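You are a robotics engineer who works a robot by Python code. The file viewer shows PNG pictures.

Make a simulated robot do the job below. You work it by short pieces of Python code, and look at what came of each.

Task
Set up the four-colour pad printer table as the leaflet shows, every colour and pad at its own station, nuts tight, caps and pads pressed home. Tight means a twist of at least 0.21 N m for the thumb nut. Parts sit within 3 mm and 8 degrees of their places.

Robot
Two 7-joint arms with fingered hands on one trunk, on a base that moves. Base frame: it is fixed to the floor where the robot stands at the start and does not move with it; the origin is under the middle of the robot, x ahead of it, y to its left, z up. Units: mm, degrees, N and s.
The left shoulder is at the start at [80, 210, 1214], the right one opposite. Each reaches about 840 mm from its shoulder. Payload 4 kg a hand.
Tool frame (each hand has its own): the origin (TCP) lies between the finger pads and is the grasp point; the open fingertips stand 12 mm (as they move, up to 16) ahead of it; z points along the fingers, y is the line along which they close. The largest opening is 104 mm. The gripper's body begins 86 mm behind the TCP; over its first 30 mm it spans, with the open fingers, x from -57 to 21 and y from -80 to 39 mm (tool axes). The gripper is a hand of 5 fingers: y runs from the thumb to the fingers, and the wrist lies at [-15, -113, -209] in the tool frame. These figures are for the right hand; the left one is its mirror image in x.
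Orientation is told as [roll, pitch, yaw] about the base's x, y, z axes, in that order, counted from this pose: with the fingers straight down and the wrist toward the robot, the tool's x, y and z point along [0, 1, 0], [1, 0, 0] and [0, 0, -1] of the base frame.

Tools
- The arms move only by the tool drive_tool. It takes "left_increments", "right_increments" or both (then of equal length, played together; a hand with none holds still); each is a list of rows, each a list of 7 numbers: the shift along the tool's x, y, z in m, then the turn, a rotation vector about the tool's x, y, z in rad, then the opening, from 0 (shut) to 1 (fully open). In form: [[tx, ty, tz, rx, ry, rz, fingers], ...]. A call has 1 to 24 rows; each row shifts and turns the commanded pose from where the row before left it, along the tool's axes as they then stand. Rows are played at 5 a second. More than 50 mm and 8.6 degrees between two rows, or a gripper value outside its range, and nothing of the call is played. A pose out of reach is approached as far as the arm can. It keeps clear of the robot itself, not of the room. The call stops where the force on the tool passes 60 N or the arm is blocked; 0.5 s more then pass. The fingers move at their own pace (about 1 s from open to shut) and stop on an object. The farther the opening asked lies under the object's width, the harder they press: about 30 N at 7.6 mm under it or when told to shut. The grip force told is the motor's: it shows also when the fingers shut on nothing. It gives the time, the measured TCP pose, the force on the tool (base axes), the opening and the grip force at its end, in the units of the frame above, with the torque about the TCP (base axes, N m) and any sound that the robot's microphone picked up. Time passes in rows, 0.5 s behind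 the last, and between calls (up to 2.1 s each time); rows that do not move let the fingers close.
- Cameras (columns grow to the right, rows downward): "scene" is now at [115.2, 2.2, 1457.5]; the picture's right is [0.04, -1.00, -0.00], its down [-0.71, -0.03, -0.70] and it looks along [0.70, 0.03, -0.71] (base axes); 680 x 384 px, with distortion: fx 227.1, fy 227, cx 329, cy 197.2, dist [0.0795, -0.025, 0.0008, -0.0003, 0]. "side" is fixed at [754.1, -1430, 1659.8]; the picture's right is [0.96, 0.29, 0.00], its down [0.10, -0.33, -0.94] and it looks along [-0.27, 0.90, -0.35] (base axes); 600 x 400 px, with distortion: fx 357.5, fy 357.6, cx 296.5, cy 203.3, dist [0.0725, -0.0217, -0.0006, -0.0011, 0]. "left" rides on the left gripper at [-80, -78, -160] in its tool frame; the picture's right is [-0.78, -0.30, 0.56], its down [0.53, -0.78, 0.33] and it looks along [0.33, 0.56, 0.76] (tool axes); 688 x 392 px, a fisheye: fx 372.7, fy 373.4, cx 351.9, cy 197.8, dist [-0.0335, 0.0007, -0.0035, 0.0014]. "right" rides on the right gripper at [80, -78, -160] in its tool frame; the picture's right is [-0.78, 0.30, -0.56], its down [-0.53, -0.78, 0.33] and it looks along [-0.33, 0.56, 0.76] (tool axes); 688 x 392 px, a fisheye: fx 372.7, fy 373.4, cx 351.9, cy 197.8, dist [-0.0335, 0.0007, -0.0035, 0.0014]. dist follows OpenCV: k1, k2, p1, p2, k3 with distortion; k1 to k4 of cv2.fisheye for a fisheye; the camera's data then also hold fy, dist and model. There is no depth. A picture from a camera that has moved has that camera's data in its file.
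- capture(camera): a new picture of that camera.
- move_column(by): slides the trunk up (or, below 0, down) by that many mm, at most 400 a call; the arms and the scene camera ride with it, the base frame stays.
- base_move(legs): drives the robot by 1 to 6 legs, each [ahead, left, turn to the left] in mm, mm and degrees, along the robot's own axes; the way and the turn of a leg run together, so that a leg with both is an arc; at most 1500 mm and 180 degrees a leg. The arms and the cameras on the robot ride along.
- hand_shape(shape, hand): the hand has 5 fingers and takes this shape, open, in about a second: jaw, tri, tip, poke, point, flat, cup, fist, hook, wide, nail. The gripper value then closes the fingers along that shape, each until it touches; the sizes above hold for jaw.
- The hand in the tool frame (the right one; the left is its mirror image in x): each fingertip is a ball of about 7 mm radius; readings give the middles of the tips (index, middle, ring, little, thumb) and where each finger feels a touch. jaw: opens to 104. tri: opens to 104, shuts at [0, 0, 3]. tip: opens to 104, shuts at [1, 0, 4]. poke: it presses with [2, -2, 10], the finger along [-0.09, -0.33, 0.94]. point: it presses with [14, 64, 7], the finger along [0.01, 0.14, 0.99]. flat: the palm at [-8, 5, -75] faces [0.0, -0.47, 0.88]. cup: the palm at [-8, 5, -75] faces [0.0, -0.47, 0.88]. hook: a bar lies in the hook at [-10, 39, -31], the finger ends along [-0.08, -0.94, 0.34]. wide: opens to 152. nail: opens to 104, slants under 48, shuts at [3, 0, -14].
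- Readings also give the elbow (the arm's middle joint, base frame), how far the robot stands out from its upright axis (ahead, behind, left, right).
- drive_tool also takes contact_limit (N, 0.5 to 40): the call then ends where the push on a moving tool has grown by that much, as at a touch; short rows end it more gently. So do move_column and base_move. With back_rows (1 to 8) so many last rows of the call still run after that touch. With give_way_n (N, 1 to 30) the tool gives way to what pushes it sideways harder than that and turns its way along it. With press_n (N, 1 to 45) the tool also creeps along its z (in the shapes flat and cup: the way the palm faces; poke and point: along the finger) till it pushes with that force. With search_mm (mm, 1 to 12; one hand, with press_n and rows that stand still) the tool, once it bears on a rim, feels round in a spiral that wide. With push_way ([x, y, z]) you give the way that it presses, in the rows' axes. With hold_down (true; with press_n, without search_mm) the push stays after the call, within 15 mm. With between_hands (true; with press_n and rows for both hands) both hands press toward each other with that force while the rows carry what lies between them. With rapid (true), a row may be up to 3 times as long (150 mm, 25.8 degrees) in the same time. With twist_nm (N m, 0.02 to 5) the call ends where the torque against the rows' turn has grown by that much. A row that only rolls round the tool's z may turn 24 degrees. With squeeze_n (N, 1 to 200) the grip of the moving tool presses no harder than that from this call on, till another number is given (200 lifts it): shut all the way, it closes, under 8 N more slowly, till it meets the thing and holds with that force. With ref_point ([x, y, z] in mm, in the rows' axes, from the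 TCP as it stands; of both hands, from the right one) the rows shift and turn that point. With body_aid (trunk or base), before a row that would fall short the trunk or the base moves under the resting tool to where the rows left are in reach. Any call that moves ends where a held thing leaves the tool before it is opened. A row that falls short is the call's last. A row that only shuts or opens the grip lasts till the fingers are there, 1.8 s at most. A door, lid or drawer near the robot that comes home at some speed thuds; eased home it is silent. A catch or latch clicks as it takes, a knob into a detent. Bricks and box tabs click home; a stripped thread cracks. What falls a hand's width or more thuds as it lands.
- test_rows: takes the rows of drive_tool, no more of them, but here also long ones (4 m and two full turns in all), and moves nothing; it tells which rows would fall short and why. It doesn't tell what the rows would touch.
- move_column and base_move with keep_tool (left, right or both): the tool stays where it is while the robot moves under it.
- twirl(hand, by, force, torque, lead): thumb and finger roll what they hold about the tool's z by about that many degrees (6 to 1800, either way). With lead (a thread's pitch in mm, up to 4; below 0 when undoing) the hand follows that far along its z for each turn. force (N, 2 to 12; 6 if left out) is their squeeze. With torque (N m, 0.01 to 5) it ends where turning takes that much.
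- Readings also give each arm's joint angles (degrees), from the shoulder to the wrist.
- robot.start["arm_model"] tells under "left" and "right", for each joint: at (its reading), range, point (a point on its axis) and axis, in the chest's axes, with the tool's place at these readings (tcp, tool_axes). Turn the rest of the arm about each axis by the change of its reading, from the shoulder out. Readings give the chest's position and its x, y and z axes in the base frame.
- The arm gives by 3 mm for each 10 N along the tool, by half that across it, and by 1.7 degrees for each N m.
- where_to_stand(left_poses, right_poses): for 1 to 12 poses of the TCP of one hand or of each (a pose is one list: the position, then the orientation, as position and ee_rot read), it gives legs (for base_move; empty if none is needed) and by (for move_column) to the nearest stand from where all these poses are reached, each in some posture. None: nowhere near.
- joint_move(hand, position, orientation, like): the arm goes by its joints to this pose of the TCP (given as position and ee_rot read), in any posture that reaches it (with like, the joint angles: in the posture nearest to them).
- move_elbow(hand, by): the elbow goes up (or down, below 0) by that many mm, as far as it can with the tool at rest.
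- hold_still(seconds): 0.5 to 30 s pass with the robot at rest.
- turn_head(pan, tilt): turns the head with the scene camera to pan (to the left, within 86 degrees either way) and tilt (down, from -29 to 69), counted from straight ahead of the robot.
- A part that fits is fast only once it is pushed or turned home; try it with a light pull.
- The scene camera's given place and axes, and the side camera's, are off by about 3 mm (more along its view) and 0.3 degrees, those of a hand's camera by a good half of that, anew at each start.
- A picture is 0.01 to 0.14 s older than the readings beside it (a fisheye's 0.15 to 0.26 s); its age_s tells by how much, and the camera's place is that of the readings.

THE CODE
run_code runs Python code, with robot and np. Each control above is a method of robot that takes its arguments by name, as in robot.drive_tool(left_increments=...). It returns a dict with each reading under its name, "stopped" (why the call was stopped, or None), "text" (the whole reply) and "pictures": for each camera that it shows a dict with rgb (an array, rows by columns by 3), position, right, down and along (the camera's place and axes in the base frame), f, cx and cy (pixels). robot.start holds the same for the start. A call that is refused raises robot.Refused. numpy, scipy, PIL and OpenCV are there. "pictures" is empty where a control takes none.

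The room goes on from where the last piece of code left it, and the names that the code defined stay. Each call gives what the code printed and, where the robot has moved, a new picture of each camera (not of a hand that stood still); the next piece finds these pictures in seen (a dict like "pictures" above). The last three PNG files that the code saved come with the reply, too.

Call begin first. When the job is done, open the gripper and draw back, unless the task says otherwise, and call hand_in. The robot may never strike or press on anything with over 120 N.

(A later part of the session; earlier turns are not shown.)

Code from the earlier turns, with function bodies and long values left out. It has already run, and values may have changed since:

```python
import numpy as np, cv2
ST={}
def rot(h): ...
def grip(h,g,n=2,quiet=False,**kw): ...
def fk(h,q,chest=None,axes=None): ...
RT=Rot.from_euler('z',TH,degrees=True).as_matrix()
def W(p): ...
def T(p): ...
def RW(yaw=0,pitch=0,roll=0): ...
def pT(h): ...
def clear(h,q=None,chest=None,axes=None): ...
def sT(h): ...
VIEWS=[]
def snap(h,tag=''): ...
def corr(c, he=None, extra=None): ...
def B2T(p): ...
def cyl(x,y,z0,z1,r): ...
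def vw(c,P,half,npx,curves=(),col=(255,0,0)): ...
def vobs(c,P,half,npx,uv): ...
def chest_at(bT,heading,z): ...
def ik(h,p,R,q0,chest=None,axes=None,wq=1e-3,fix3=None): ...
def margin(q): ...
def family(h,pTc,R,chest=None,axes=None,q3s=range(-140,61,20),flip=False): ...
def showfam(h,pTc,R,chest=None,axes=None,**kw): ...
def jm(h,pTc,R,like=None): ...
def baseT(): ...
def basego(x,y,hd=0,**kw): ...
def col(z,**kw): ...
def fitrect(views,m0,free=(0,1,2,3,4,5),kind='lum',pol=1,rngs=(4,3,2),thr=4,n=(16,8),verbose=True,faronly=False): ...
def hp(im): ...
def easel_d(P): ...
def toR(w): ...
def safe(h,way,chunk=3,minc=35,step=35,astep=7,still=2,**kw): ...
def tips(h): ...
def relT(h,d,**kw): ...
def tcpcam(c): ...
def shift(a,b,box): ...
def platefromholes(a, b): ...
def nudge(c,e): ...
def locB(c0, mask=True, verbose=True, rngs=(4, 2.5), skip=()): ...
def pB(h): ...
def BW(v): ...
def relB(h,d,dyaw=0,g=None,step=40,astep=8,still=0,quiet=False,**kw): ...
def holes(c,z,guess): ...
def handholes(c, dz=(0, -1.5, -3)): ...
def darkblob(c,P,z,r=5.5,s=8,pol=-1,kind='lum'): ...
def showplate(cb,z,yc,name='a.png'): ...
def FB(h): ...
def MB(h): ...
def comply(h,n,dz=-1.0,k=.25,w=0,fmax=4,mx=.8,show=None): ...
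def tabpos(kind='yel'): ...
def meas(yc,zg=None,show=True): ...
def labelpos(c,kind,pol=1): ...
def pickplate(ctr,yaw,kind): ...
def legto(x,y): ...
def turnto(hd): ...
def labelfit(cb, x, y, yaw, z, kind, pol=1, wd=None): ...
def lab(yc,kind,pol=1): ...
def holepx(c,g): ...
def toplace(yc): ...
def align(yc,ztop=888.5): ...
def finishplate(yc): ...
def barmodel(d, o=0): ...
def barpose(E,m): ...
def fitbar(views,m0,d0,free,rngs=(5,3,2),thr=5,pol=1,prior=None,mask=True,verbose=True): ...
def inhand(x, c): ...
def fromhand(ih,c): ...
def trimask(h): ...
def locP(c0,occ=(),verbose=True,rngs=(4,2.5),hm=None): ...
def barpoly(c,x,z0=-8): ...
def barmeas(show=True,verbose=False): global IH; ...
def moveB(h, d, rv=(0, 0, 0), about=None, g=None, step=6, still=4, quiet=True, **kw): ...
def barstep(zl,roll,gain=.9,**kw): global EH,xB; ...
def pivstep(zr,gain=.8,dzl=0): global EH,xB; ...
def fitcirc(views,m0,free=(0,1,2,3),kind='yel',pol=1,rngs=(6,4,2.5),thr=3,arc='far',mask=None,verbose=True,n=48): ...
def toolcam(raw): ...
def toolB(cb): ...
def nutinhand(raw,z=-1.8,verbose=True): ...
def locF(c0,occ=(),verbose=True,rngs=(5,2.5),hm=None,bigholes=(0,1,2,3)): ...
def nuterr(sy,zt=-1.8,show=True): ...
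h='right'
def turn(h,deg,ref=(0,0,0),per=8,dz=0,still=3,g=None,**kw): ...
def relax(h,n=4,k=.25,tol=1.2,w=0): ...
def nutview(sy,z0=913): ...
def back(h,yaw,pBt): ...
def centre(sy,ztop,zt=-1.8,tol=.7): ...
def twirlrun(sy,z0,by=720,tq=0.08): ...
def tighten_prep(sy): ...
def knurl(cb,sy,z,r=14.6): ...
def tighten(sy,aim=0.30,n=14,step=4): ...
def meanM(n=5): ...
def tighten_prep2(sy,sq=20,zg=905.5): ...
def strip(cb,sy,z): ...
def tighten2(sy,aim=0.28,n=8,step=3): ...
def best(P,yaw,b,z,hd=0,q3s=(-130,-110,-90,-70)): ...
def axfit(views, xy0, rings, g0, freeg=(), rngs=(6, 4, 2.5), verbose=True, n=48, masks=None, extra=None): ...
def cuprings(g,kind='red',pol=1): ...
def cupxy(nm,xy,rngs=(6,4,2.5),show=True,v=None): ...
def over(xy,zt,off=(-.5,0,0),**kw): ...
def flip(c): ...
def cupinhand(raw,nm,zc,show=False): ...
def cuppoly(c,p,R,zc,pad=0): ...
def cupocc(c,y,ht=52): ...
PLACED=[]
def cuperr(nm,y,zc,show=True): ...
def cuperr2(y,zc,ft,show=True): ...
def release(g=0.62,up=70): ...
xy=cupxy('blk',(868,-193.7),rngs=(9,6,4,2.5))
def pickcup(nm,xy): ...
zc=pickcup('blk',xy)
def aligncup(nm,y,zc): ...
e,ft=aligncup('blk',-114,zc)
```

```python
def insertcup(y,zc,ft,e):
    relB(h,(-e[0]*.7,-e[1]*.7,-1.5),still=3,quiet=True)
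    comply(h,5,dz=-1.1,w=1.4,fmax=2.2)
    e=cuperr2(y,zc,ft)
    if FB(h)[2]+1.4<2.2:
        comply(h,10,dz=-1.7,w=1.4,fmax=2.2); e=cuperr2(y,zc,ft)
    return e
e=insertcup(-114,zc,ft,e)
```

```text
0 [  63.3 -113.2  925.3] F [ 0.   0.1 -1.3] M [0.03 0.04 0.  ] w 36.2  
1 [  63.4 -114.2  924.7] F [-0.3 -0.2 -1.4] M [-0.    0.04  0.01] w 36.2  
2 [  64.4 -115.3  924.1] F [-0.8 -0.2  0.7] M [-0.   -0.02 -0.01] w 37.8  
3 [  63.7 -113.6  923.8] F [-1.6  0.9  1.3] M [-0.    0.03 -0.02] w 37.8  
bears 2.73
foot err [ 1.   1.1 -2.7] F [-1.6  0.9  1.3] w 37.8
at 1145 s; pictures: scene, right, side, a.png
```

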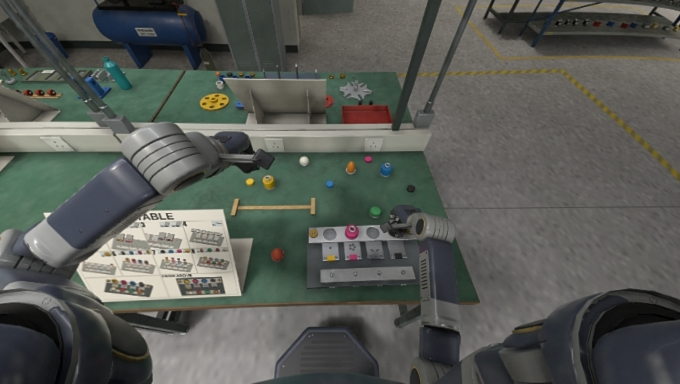

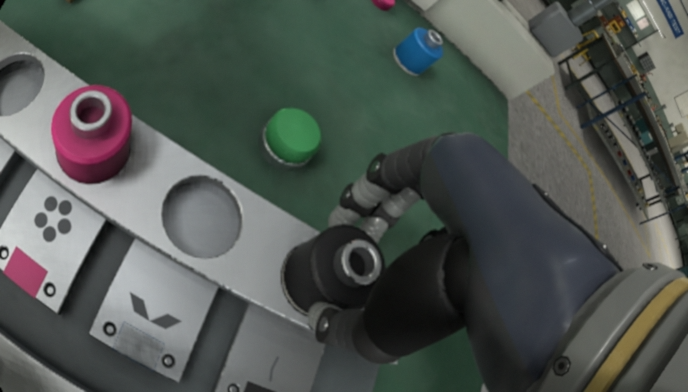

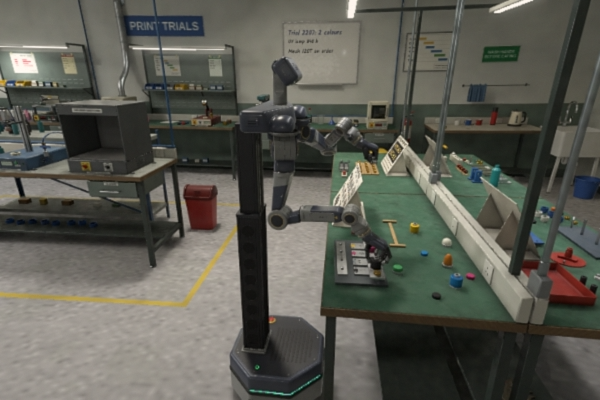

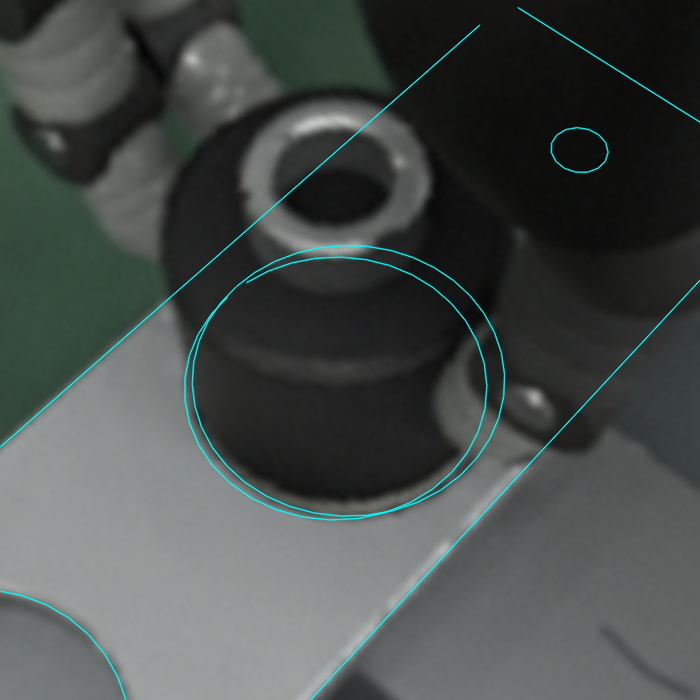

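```python
relB(h,(-1.3,-.6,0.3),still=4,quiet=True); e=cuperr2(-114,zc,ft)
if FB(h)[2]+1.4<2.2:
    comply(h,12,dz=-1.5,w=1.4,fmax=2.2); e=cuperr2(-114,zc,ft)
```

```text
foot err [ 0.2  0.1 -2.7] F [-0.2  0.  -1.4] w 37.1
0 [  62.7 -113.4  922.1] F [ 0.2  0.2 -1.1] M [-0.01  0.    0.01] w 37.3  
1 [  63.1 -115.1  920.2] F [-0.5  1.  -1.1] M [0.01 0.01 0.01] w 37.6  
2 [  62.5 -115.6  919.8] F [-0.2  0.7 -1.1] M [0.01 0.02 0.  ] w 37.8  
3 [  62.  -116.2  918.2] F [-0.2  0.4 -1.2] M [ 0.03 -0.01  0.  ] w 37.2  
4 [  61.1 -115.8  917.1] F [-0.1 -0.4 -1.3] M [-0.03  0.02  0.02] w 37.7  
5 [  62.1 -114.6  915.4] F [ 0.4  0.5 -0.8] M [0.01 0.01 0.  ] w 35.6  
6 [  61.4 -115.8  912.7] F [-0.3  0.5 -1.4] M [ 0.   -0.03  0.  ] w 35.6  
7 [  63.  -113.8  911.6] F [-0.3  0.1 -1.2] M [ 0.    0.   -0.03] w 35.6  
8 [  63.3 -114.9  910.6] F [-0.4 -0.3  2.5] M [-0.01  0.02  0.01] w 35.5  
bears 3.9
foot err [ -0.1  -0.3 -15.4] F [-0.4 -0.3  2.5] w 35.5
at 1156 s; pictures: scene, right, side, a.png
```

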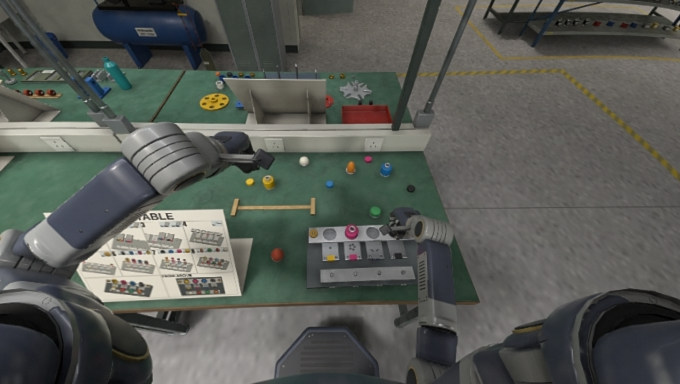

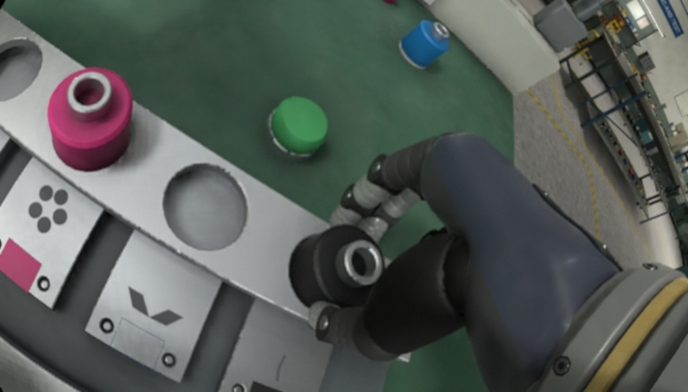

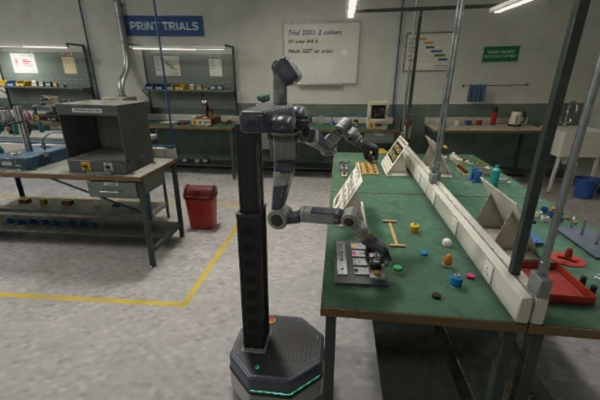

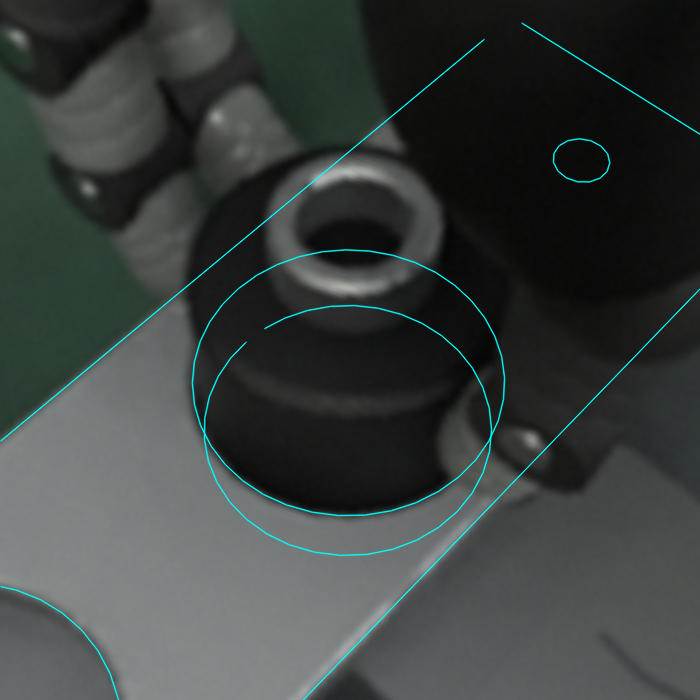

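```python
release(); PLACED.append(-114)
grip(h,0.66,n=1,quiet=True)
safe(h,[((790,-205,1010),0)])
legto(335,20); print(clear('left'))
safe(h,[((978,-217,975),0),((978,-217,930),0)],still=4)
xy=cupxy('cy',(980,-219),rngs=(12,8,5,2.5))
```

```text
after opening F [ 0.1  0.2 -0.2] [[7.2, 20.9, 4.8], [-6.9, 21.7, 4.1], None, None, [-0.9, -21.9, 2.8]]
min easel 395 | right T [ 791.2 -205.6 1008.4] rpy [-0.1, 0.1] 0.1 F [0.5 0.3 0. ] M [-0.01  0.02  0.01] w 68.5 g 0.1 q [ 43  39 -58  80  23 -66  16] elb [ 398. -306. 1145.] {'easel': 404, 'at': 36, 'table': 189, 'wall': 323} | None
   > right_mean force: [0.45, -0.02, -0.01]
[335.03  19.22  -0.9 ] None
{'easel': 91, 'at': 8, 'table': 303, 'wall': 457}
min easel 478 | right T [ 978.8 -214.9  930.4] rpy [0.0, 0.2] 0.0 F [-0.8  0.5 -0.3] M [0.01 0.01 0.01] w 68.5 g 0.0 q [ 29  43 -55  54  24 -48  16] elb [ 575. -305. 1159.] {'easel': 478, 'at': 36, 'table': 131, 'wall': 120} | None
   > right_mean force: [0.29, -0.08, -0.16]
g [850.   51.   10.7  38.7  22.6  22.5] xy [[977.4, -225.6]] n [48, 9, 16] med 0.33
at 1168 s; pictures: scene, right, left, side, a.png
```

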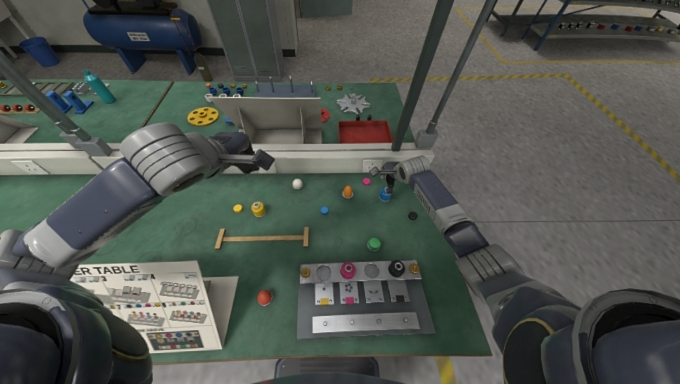

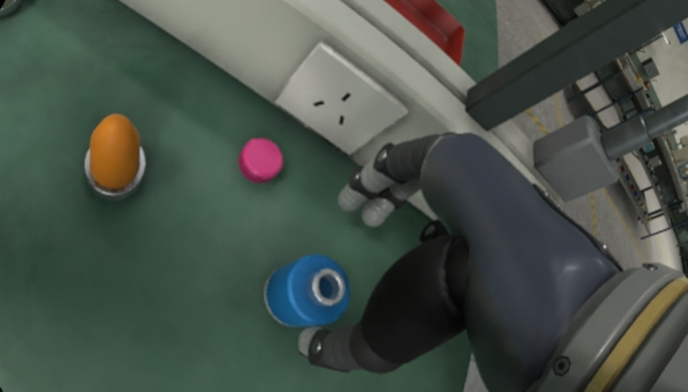

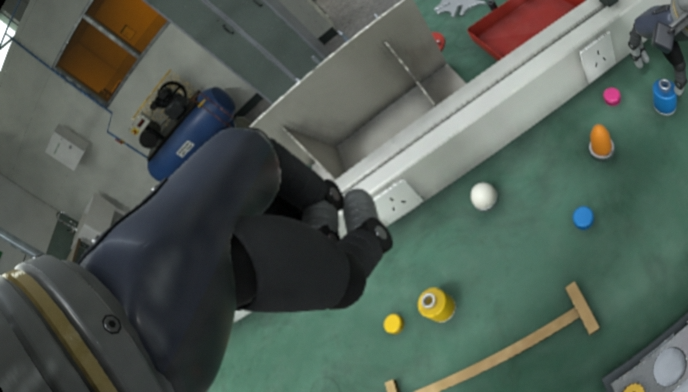

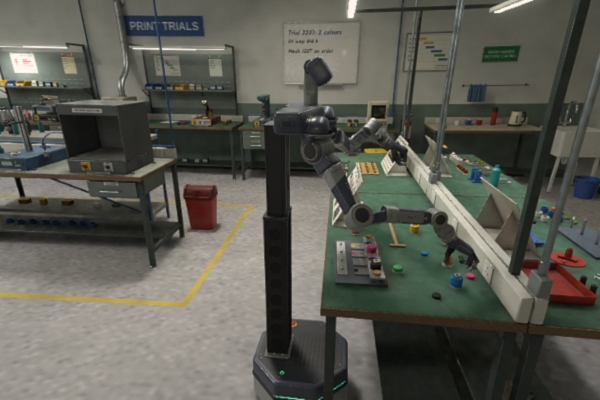

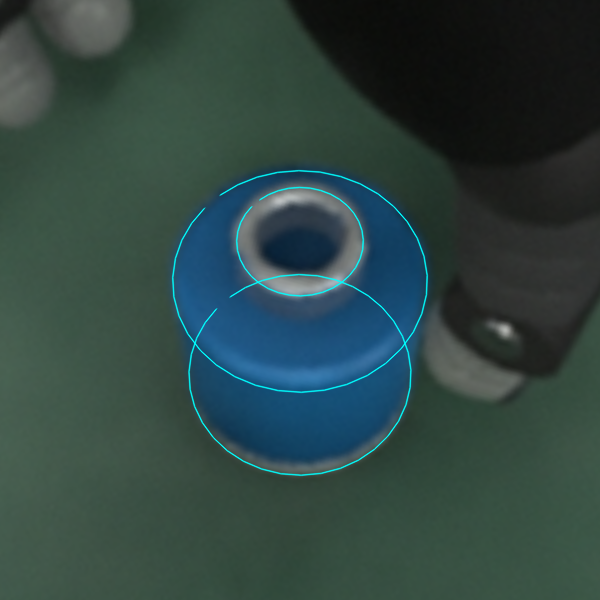

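```python
VFAR=corr(VIEWS[-1])
over(xy,928,quiet=True); xy=cupxy('cy',xy,show=False)
zc=pickcup('cy',xy)
safe(h,[((975,-225,995),0),((900,-200,995),0)])
legto(200,40)
safe(h,[(B2T((62,-38,995)),0),(B2T((62,-38,948)),0)],still=4)
e,ft=aligncup('cy',-38,zc)
```

```text
g [850.   51.   10.7  38.7  22.6  22.5] xy [[978.0, -225.1]] n [48, 8, 16] med 0.36
g [850.   51.   10.7  38.7  22.6  22.5] xy [[976.9, -225.1]] n [48, 7, 16] med 0.35
g [850.   51.   10.7  38.7  22.6  22.5] xy [[978.7, -226.7]] n [22, 2, 16] med 0.22
off [ 2.75 -1.81  0.7 ]
g [850.   51.   10.7  38.7  22.6  22.5] xy [[977.3, -224.3]] n [30, 3, 16] med 0.37
off [-2.02  2.58 -1.  ]
right T [ 976.2 -224.1  883.9] rpy [0.0, 0.1] -0.1 F [0.2 0.1 0.2] M [-0.03  0.02 -0.01] w 39.0 g 7.2 q [ 28  42 -56  45  26 -39  15] elb [ 572. -299. 1157.] {'easel': 481, 'at': 36, 'table': 84, 'wall': 108} | None
   > right_mean force: [0.09, 0.1, 0.09]
   > right_touch: [[6.7, 20.4, 4.3], [-7.9, 21.0, 4.1], -, -, [-0.4, -21.6, 2.5]]
right T [ 977.6 -225.   903.3] rpy [0.0, 0.2] 0.0 F [ 0.1 -0.4 -0.7] M [-0.01 -0.01  0.02] w 37.3 g 10.1 q [ 29  42 -56  50  26 -43  15] elb [ 568. -301. 1155.] {'easel': 483, 'at': 36, 'table': 104, 'wall': 113} | None
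   > right_mean force: [-0.09, -0.23, -1.27]
   > right_touch: [[6.7, 19.8, 3.5], [-7.5, 21.2, 3.9], -, -, [0.1, -22.7, 3.5]]
neck [ 0.4  -2.57] foot [ 0.67 -2.15]
zc 33.89999999999998
min easel 430 | right T [ 900.5 -198.8  994.6] rpy [-0.1, 0.0] -0.1 F [-0.7  0.1 -1.4] M [ 0.01 -0.    0.01] w 37.2 g 9.8 q [ 43  33 -60  85  17 -66  19] elb [ 512. -311. 1130.] {'easel': 430, 'at': 36, 'table': 165, 'wall': 221} | None
   > right_mean force: [-0.42, -0.23, -1.05]
   > right_touch: [[7.2, 20.5, 4.2], [-8.1, 21.2, 4.2], -, -, [-0.6, -22.8, 4.4]]
[198.64  43.87  -1.2 ] None
min easel 313 | right T [ 663.2 -125.5  947.8] rpy [-0.2, 0.0] 0.0 F [-0.1  0.  -1.9] M [0.02 0.03 0.03] w 35.0 g 10.7 q [ 59   2 -68 100  -4 -63   9] elb [ 258. -182. 1082.] {'easel': 313, 'at': 36, 'table': 147, 'wall': 427} | None
   > right_mean force: [0.12, -0.11, -1.63]
   > right_touch: [[6.0, 19.8, 4.9], [-7.7, 20.7, 5.4], -, -, [-1.2, -22.0, 2.3]]
neck [ 0.23 -3.32] foot [ 0.55 -1.86]
foot err [ 0.9 -3.  20.6] tilt [-0.9 -1.4] F [ 0.1 -0.1 -1.6] w 35.0
neck [ 0.23 -3.38] foot [ 0.4  -1.88]
foot err [-0.5  0.6  9.4] F [-0.  -0.  -1.3] w 35.0
foot err [-1.   0.5  2.2] F [ 0.1  0.2 -1.6] w 35.0
foot err [ 0.2 -1.   2.4] F [ 0.   0.  -1.2] w 35.0
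foot err [-0.3  0.   2.6] F [ 0.2 -0.1 -1. ] w 35.0
at 1194 s; pictures: scene, right, left, side, b.png, a.png
```

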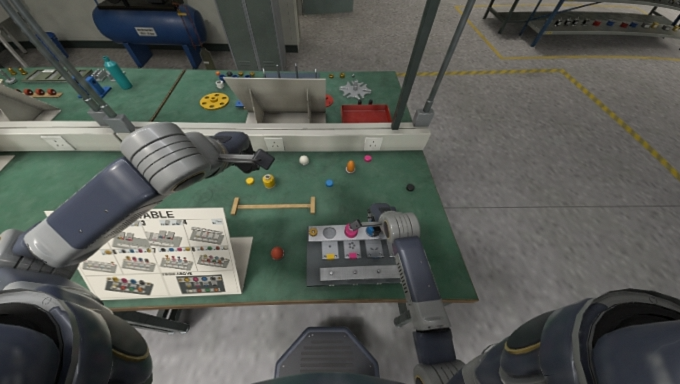

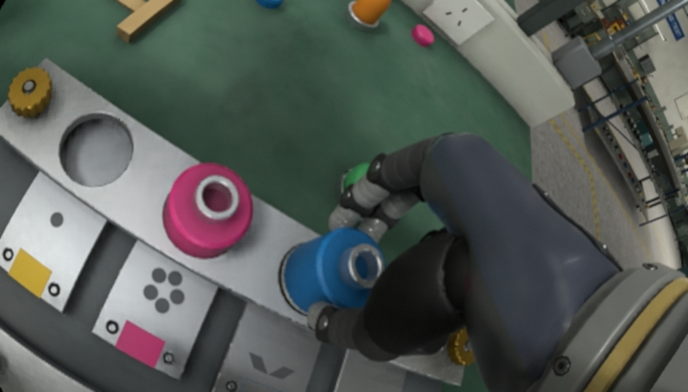

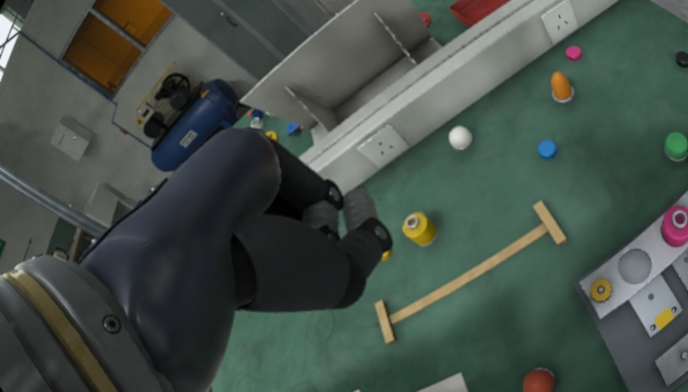

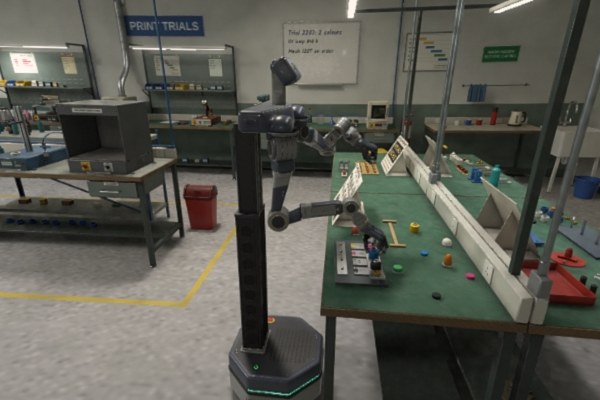

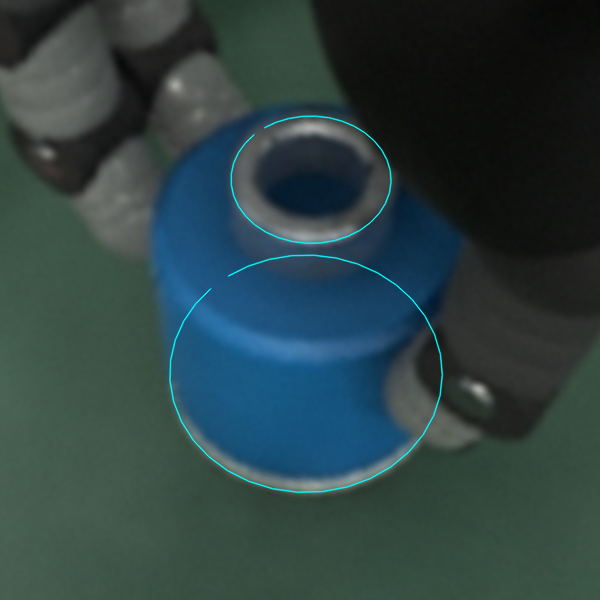

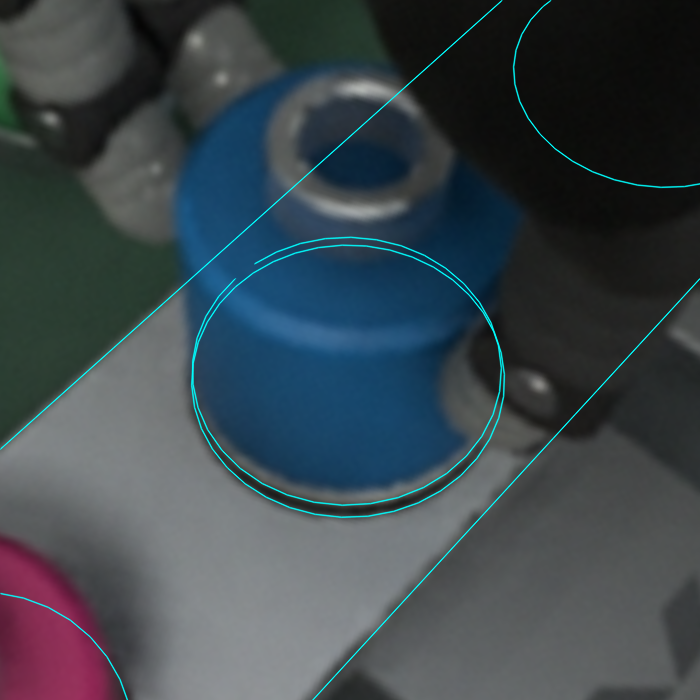

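```python
def insertcup(y,zc,ft,e):
    relB(h,(-e[0]*.7,-e[1]*.7,-1.5),still=3,quiet=True)
    for k in range(6):
        e=cuperr2(y,zc,ft); F=FB(h)
        if F[2]+1.4>2.2:
            if e[2]<-13.5: break
            d=-e[:2]*.8+np.clip(.15*F[:2],-.4,.4); relB(h,(d[0],d[1],.3),still=4,quiet=True); continue
        if e[2]>-3: comply(h,4,dz=-1.1,w=1.4,fmax=2.2)
        else: comply(h,10,dz=-1.7,w=1.4,fmax=2.2)
    return e
e=insertcup(-38,zc,ft,e)
```

```text
foot err [0.2 0.5 0.8] F [-0.1  0.1 -1.3] w 35.0
0 [ 63.6 -35.9 926.5] F [ 0.2  0.1 -1.2] M [ 0.05  0.01 -0.02] w 35.0  
1 [ 65.1 -36.3 924.9] F [ 0.1 -0.  -1.3] M [-0.02 -0.03  0.  ] w 35.0  
2 [ 63.8 -36.5 924.9] F [-0.6 -0.3 -0.3] M [ 0.03 -0.02  0.02] w 34.9  
3 [ 63.9 -36.3 924.6] F [-1.1 -1.4  0.9] M [ 0.    0.01 -0.03] w 34.8  
foot err [ 0.8  0.9 -2.2] F [-1.1 -1.4  0.9] w 34.8
foot err [-0.6  0.5 -2.2] F [ 1.  -0.6 -1.3] w 35.3
0 [ 62.8 -35.9 923.7] F [ 0.7 -0.1 -0.9] M [ 0.03 -0.03  0.02] w 35.5  
1 [ 62.6 -36.5 920.8] F [ 0.1 -0.1 -1.3] M [ 0.02 -0.    0.01] w 35.5  
2 [ 63.6 -36.7 921.6] F [ 0.1  0.3 -1.4] M [-0.03  0.01 -0.01] w 35.5  
3 [ 62.9 -36.5 919. ] F [ 0.2  0.3 -1.5] M [0.01 0.04 0.02] w 35.5  
foot err [-0.3 -0.3 -7.5] F [ 0.2  0.3 -1.5] w 35.5
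0 [ 62.9 -37.2 917. ] F [ 0.1  0.2 -1.6] M [ 0.   -0.04  0.02] w 35.5  
1 [ 63.2 -37.4 914.8] F [ 0.3  0.1 -1.4] M [ 0.01  0.01 -0.01] w 36.0  
2 [ 62.3 -38.  914.1] F [ 0.4  0.  -1.2] M [-0.01 -0.02  0.01] w 35.9  
3 [ 63.9 -37.2 912.8] F [ 0.2  0.3 -1.6] M [-0.01 -0.01  0.04] w 35.9  
4 [ 62.6 -36.  911. ] F [0.5 0.  0.4] M [-0.04  0.03 -0.02] w 36.3  
5 [ 62.6 -36.1 910.7] F [0.  0.4 3. ] M [ 0.02  0.05 -0.01] w 36.4  
bears 4.38
foot err [ -0.2   0.7 -16. ] F [0.  0.4 3. ] w 36.4
at 1211 s; pictures: scene, right, side, a.png
```

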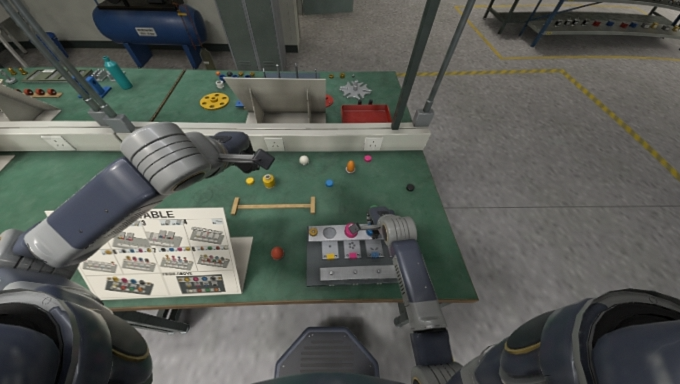

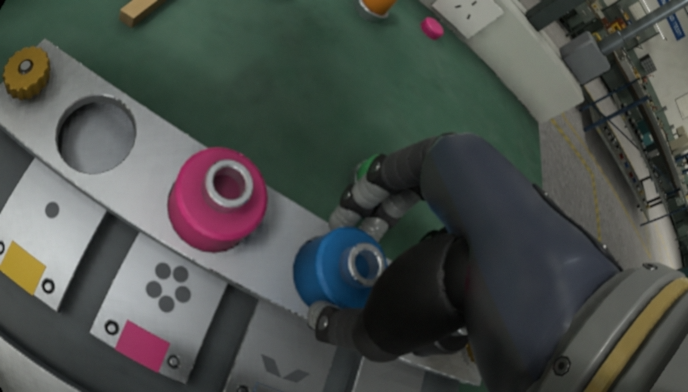

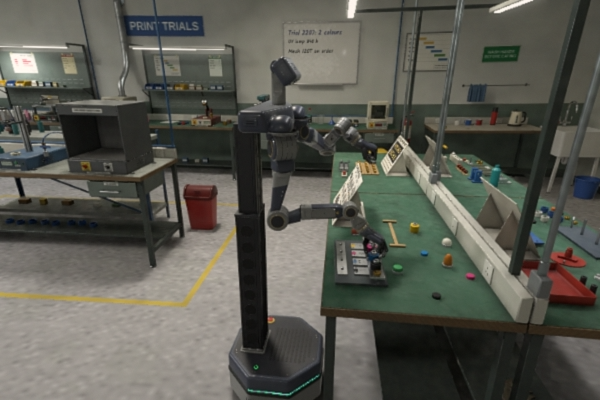

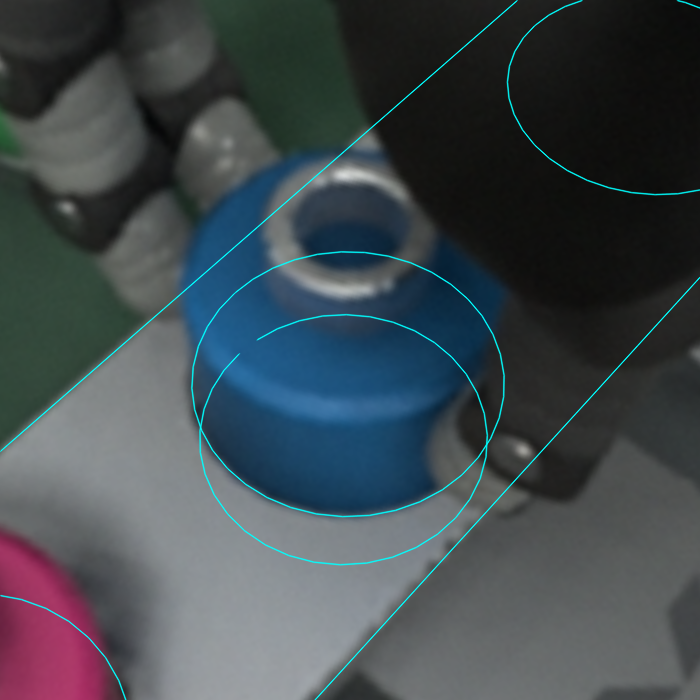

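```python
release(); PLACED.append(-38)
grip(h,0.66,n=1,quiet=True); safe(h,[((740,-110,1010),0)])
def best2(P,yaw,b,z,hd=0,q3s=(-130,-110,-90,-70,-50)):
    ch,ax=chest_at(b,hd,z); F=[q for q in family(h,P,RW(yaw),ch,ax,q3s=q3s) if q[5]<0]
    if not F: return None
    q=max(F,key=lambda q:min(margin(q),-q[5],q[3],clear(h,q,ch,ax)['easel']*.6)); return np.round(q).astype(int).tolist(),clear(h,q,ch,ax)['easel'],int(T(fk(h,q,ch,ax)[2][3])[2])
for b,hd in (((380,215),0),((390,290),0),((390,215),20),((390,290),20)):
    ch,ax=chest_at(b,hd,1455); print('base',b,hd,'left',clear('left',None,ch,ax)['easel'])
    for nm,P in (('cup',(910,277,883)),('cap',(920,363,862))):
        print('  ',nm,[best2(P,yw,b,1455,hd) for yw in (0,30)])
```

```text
after opening F [0.  0.  0.2] [[6.1, 19.5, 4.2], [-9.0, 21.7, 3.5], None, None, [-0.7, -22.6, 3.5]]
min easel 304 | right T [ 737.3 -113.9 1010.6] rpy [0.3, 0.1] 0.1 F [ 0.4 -0.7 -0.5] M [-0.   -0.02  0.  ] w 68.9 g 0.1 q [ 36  30 -61  92  10 -73  28] elb [ 376. -274. 1120.] {'easel': 304, 'at': 36, 'table': 171, 'wall': 373} | None
   > right_mean force: [0.29, 0.23, 0.25]
base (380, 215) 0 left 151
   cup [([-19, 36, -50, 36, -9, -46, 73], 100, 1205), ([-9, 33, -50, 40, 14, -30, 21], 130, 1198)]
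   cap [None, None]
base (390, 290) 0 left 150
   cup [([9, 39, -90, 52, 3, -47, 81], 108, 1222), ([8, 24, -50, 53, 17, -33, 3], 128, 1176)]
   cap [([-26, 39, -50, 25, -9, -40, 78], 57, 1215), ([-15, 36, -50, 31, 15, -25, 24], 91, 1205)]
base (390, 215) 20 left 215
   cup [([28, 32, -90, 61, -6, -56, 86], 113, 1200), ([27, 14, -50, 64, 2, -37, 14], 130, 1160)]
   cap [([-10, 33, -50, 36, -14, -50, 85], 82, 1197), ([3, 28, -50, 43, -2, -32, 40], 112, 1185)]
base (390, 290) 20 left 218
   cup [([57, 19, -90, 70, -15, -50, 65], 96, 1171), ([47, 6, -50, 70, 13, -38, -13], 103, 1155)]
   cap [([20, 35, -90, 52, -2, -52, 91], 94, 1210), ([22, 18, -50, 55, 2, -32, 20], 85, 1166)]
at 1217 s; pictures: scene, right, side
```

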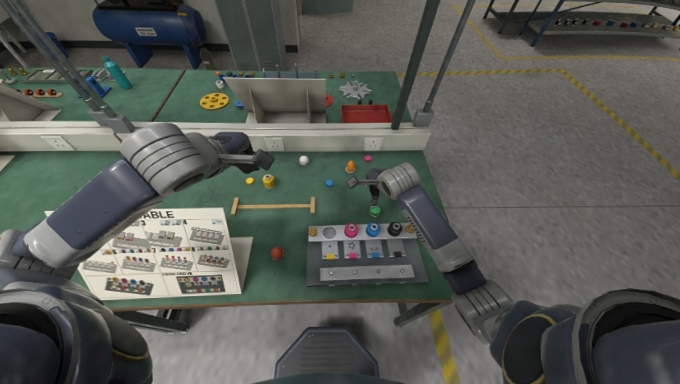

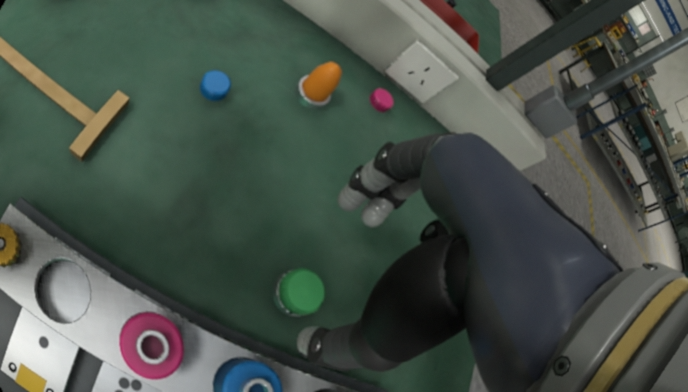

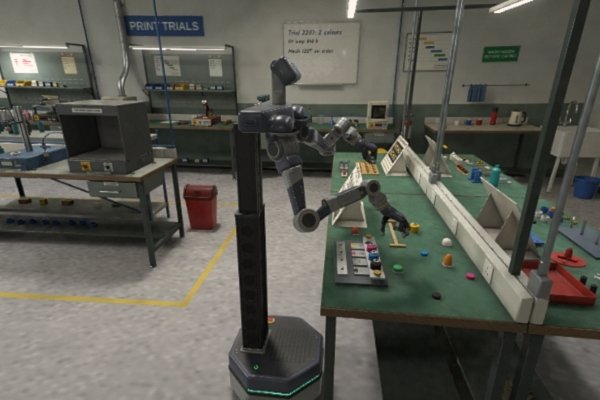

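```python
col(1455)
legto(388,225); turnto(20); sT(h); print(clear('left'))
v=corr(snap(h)); xy=cupxy('yel',(910,275),rngs=(10,7,4,2.5),v=v)
```

```text
chest [189.5, 74.8, 1456.0] None
[384.68 214.46  -1.4 ] None
[389.45 215.55  20.8 ] None
right T [ 946.2  270.3 1079.6] rpy [0.2, 0.0] 21.3 F [ 0.4 -0.7 -0.9] M [-0.01  0.03 -0.03] w 68.9 g 0.0 q [ 36  30 -61  92  10 -73  29] elb [ 665.   -9. 1192.] {'easel': 206, 'at': 14, 'table': 230, 'wall': 241} | None
{'easel': 220, 'at': 8, 'table': 374, 'wall': 537}
g [850.   51.   10.7  38.7  22.6  22.5] xy [[908.7, 276.6]] n [48, 15, 6] med 0.19
at 1223 s; pictures: scene, right, left, side, a.png
```

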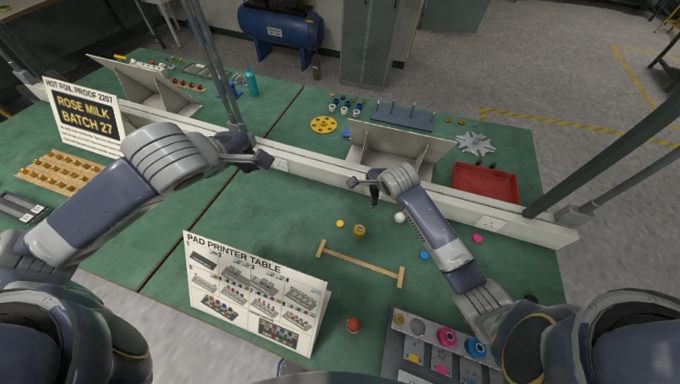

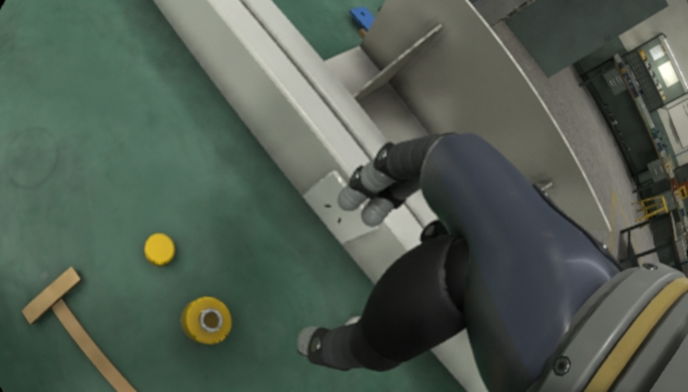

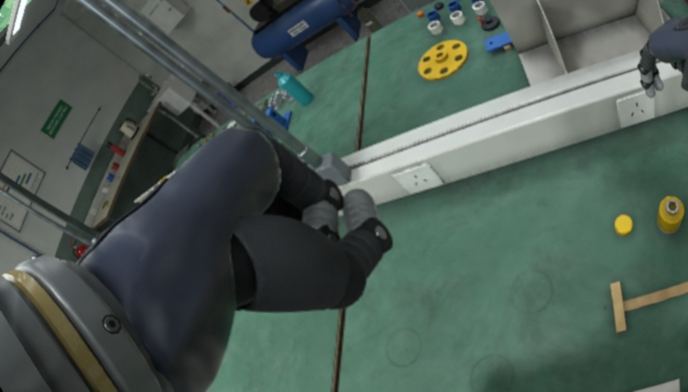

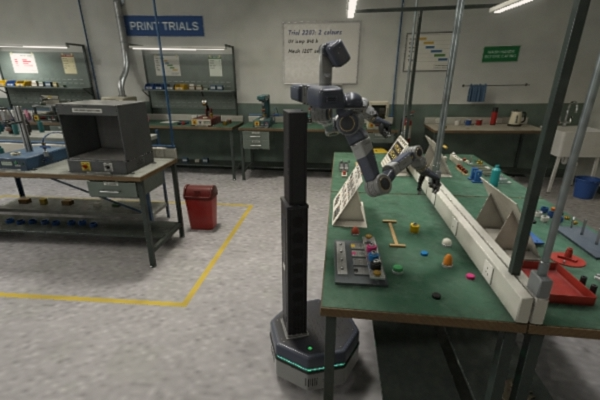

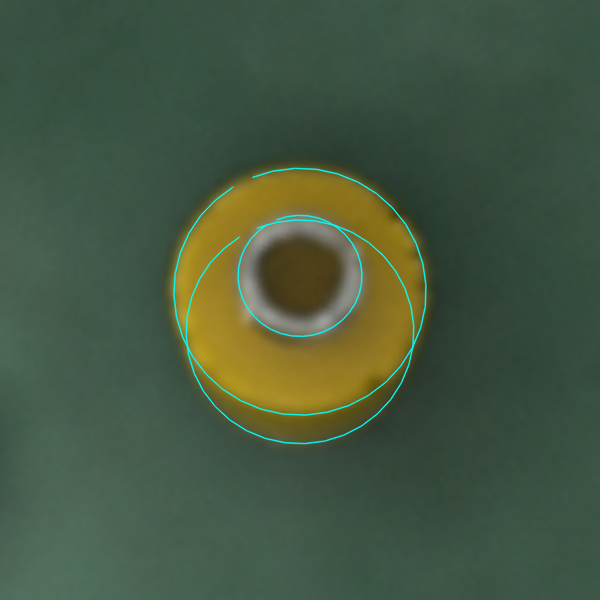

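```python
def cuprings(g,kind='red',pol=1):
    z0,hn,rn,hb,rb,rf=g
    nk=(z0+hn,rn,'lum',1,'all',4) if kind!='yel' else (z0+hn,rn,'yel',-1,'far',4)
    return [nk,(z0+hb,rb,kind,pol,'side',3),(z0,rf,'lum',1,'near',3)]
safe(h,[((909,276,990),18),((909,276,930),18)],still=4)
xy=cupxy('yel',xy); VY=corr(VIEWS[-1])
over(xy,928,quiet=True); xy=cupxy('yel',xy)
zc=pickcup('yel',xy)
```

```text
min easel 125 | right T [908.6 277.  931.2] rpy [0.1, 0.0] 17.9 F [0.2 0.4 0.5] M [-0.01  0.    0.01] w 68.9 g 0.0 q [ 38  16 -66  75  -7 -50  37] elb [ 600.    8. 1164.] {'easel': 125, 'at': 15, 'table': 129, 'wall': 184} | None
   > right_mean force: [0.04, 0.13, -0.22]
g [850.   51.   10.7  38.7  22.6  22.5] xy [[912.2, 276.6]] n [27, 10, 15] med 0.47
g [850.   51.   10.7  38.7  22.6  22.5] xy [[911.7, 276.4]] n [27, 9, 16] med 0.52
g [850.   51.   10.7  38.7  22.6  22.5] xy [[910.7, 277.5]] n [27, 8, 14] med 0.42
g [850.   51.   10.7  38.7  22.6  22.5] xy [[910.6, 277.9]] n [5, 3, 16] med 0.1
off [1.31 2.08 0.5 ]
g [850.   51.   10.7  38.7  22.6  22.5] xy [[910.0, 277.4]] n [5, 3, 16] med 0.09
off [-0.95  1.45  0.5 ]
right T [911.1 276.5 883.1] rpy [0.1, 0.0] 17.9 F [-1.  -0.5  0.6] M [ 0.05 -0.01 -0.02] w 35.2 g 9.8 q [ 33  17 -65  64  -9 -41  43] elb [ 607.   15. 1164.] {'easel': 123, 'at': 15, 'table': 83, 'wall': 171} | None
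   > right_mean force: [0.08, 0.19, 0.19]
   > right_touch: [[6.6, 19.4, 3.5], [-6.8, 18.8, 3.6], -, -, [0.2, -23.9, 3.3]]
right T [912.3 277.7 904.4] rpy [0.1, 0.0] 17.9 F [ 0.6  0.2 -1.2] M [0.03 0.   0.  ] w 35.1 g 9.8 q [ 36  17 -66  69  -8 -45  41] elb [ 607.    9. 1170.] {'easel': 126, 'at': 15, 'table': 103, 'wall': 174} | None
   > right_mean force: [-0.19, -0.21, -1.23]
   > right_touch: [[6.0, 19.2, 4.3], [-6.4, 19.2, 3.9], -, -, [-1.0, -24.6, 2.9]]
neck [-1.02 -1.13] foot [-1.36 -1.37]
zc 33.10000000000002
at 1237 s; pictures: scene, right, side, a.png, b.png
```

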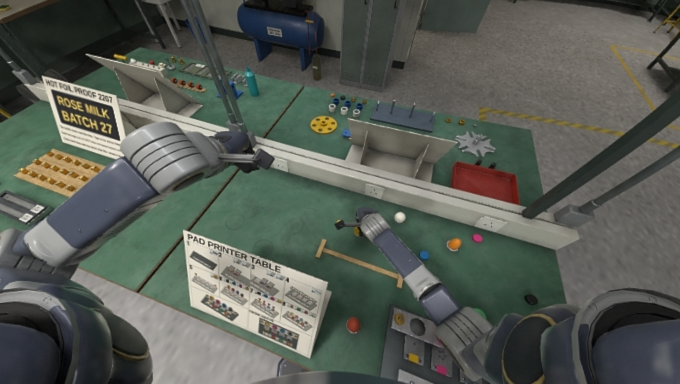

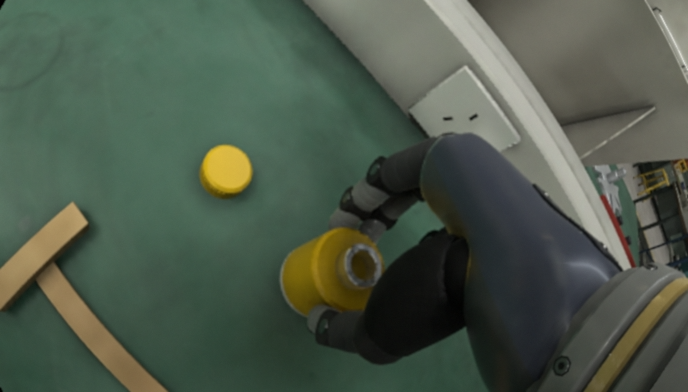

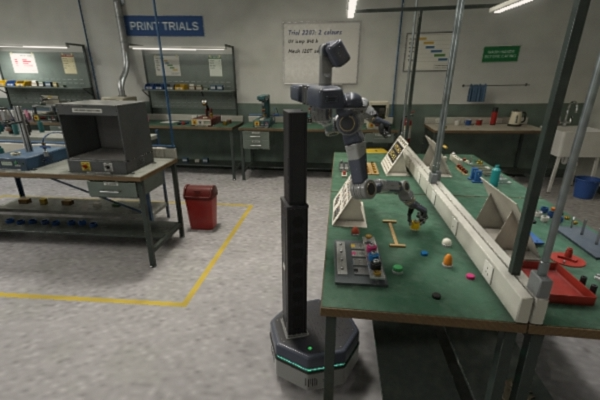

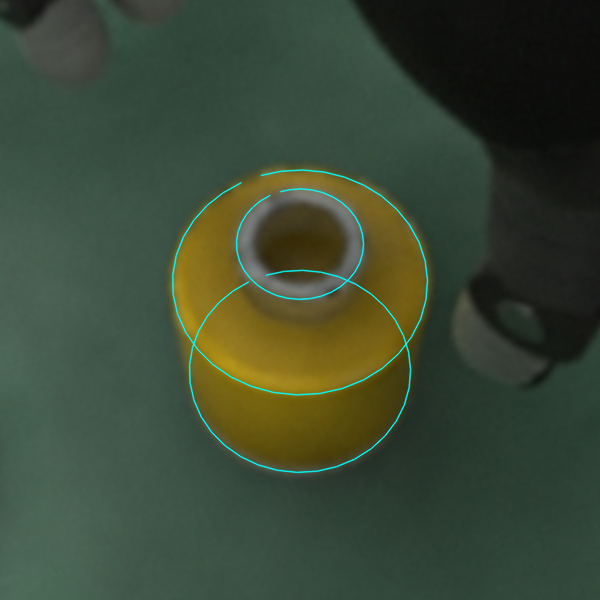

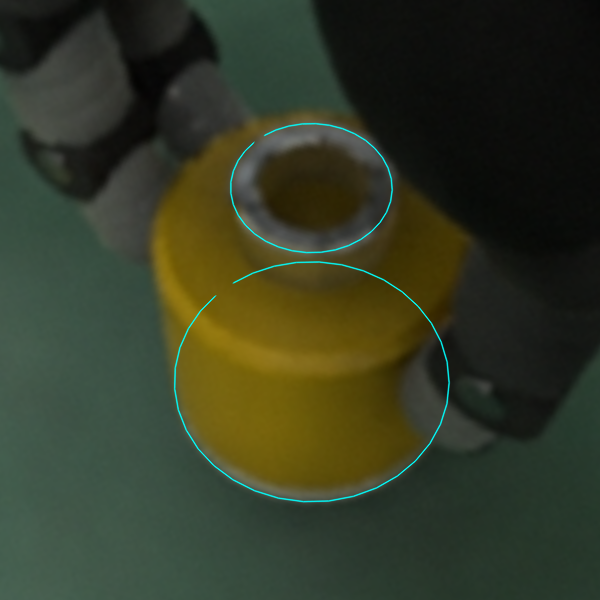

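```python
safe(h,[((925,270,1040),20)])
turnto(0); legto(200,110); sT(h)
col(1420); print(clear('left'))
safe(h,[(B2T((62,114,1000)),0),(B2T((62,114,948)),0)],still=4)
e,ft=aligncup('yel',114,zc)
```

```text
min easel 155 | right T [ 925.1  272.7 1039.2] rpy [0.1, -0.1] 19.9 F [-0.3  0.9 -1.2] M [-0.01 -0.01  0.  ] w 35.4 g 10.1 q [ 39  23 -64  91   3 -68  30] elb [ 633.   -2. 1176.] {'easel': 170, 'at': 15, 'table': 213, 'wall': 225} | None
   > right_mean force: [-0.27, -0.3, -0.58]
   > right_touch: [[6.5, 18.9, 3.2], [-8.1, 18.5, 4.5], -, -, [-0.1, -24.1, 2.8]]
[384.12 215.27  -0.9 ] None
[196.22 110.2   -0.7 ] None
right T [ 720.   -30.6 1038.1] rpy [-0.2, 0.0] -1.3 F [-0.2  0.5 -1.2] M [ 0.02 -0.04  0.  ] w 35.5 g 10.0 q [ 38  23 -64  91   3 -68  30] elb [ 350. -183. 1178.] {'easel': 226, 'at': 36, 'table': 231, 'wall': 400} | None
   > right_touch: [[6.7, 18.2, 3.8], [-7.2, 19.8, 3.6], -, -, [-0.3, -24.3, 3.8]]
chest [180.2, 147.0, 1420.9] None
{'easel': 175, 'at': 35, 'table': 340, 'wall': 583}
min easel 164 | right T [658.8  27.4 950. ] rpy [0.2, 0.0] -0.1 F [-0.4  0.1 -1.9] M [ 0.07  0.02 -0.03] w 35.5 g 10.4 q [ 42   4 -69  92 -14 -60  30] elb [ 278. -125. 1119.] {'easel': 164, 'at': 36, 'table': 148, 'wall': 434} | None
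   > right_mean force: [-0.08, -0.15, -1.66]
   > right_touch: [[6.4, 18.4, 3.9], [-8.2, 19.2, 3.8], -, -, [0.1, -23.5, 2.4]]
neck [-0.64 -1.43] foot [-1.18 -1.65]
foot err [-1.1 -2.8 24.3] tilt [0.7 0.1] F [-0.1 -0.1 -1.7] w 35.5
neck [-1.48 -0.85] foot [-1.86 -1.48]
foot err [-1.4  2.2  7.2] F [ 0.  -0.4 -1.6] w 34.5
foot err [-0.6  0.5  1.7] F [ 0.   0.2 -1.2] w 34.5
at 1249 s; pictures: scene, right, left, side, a.png
```

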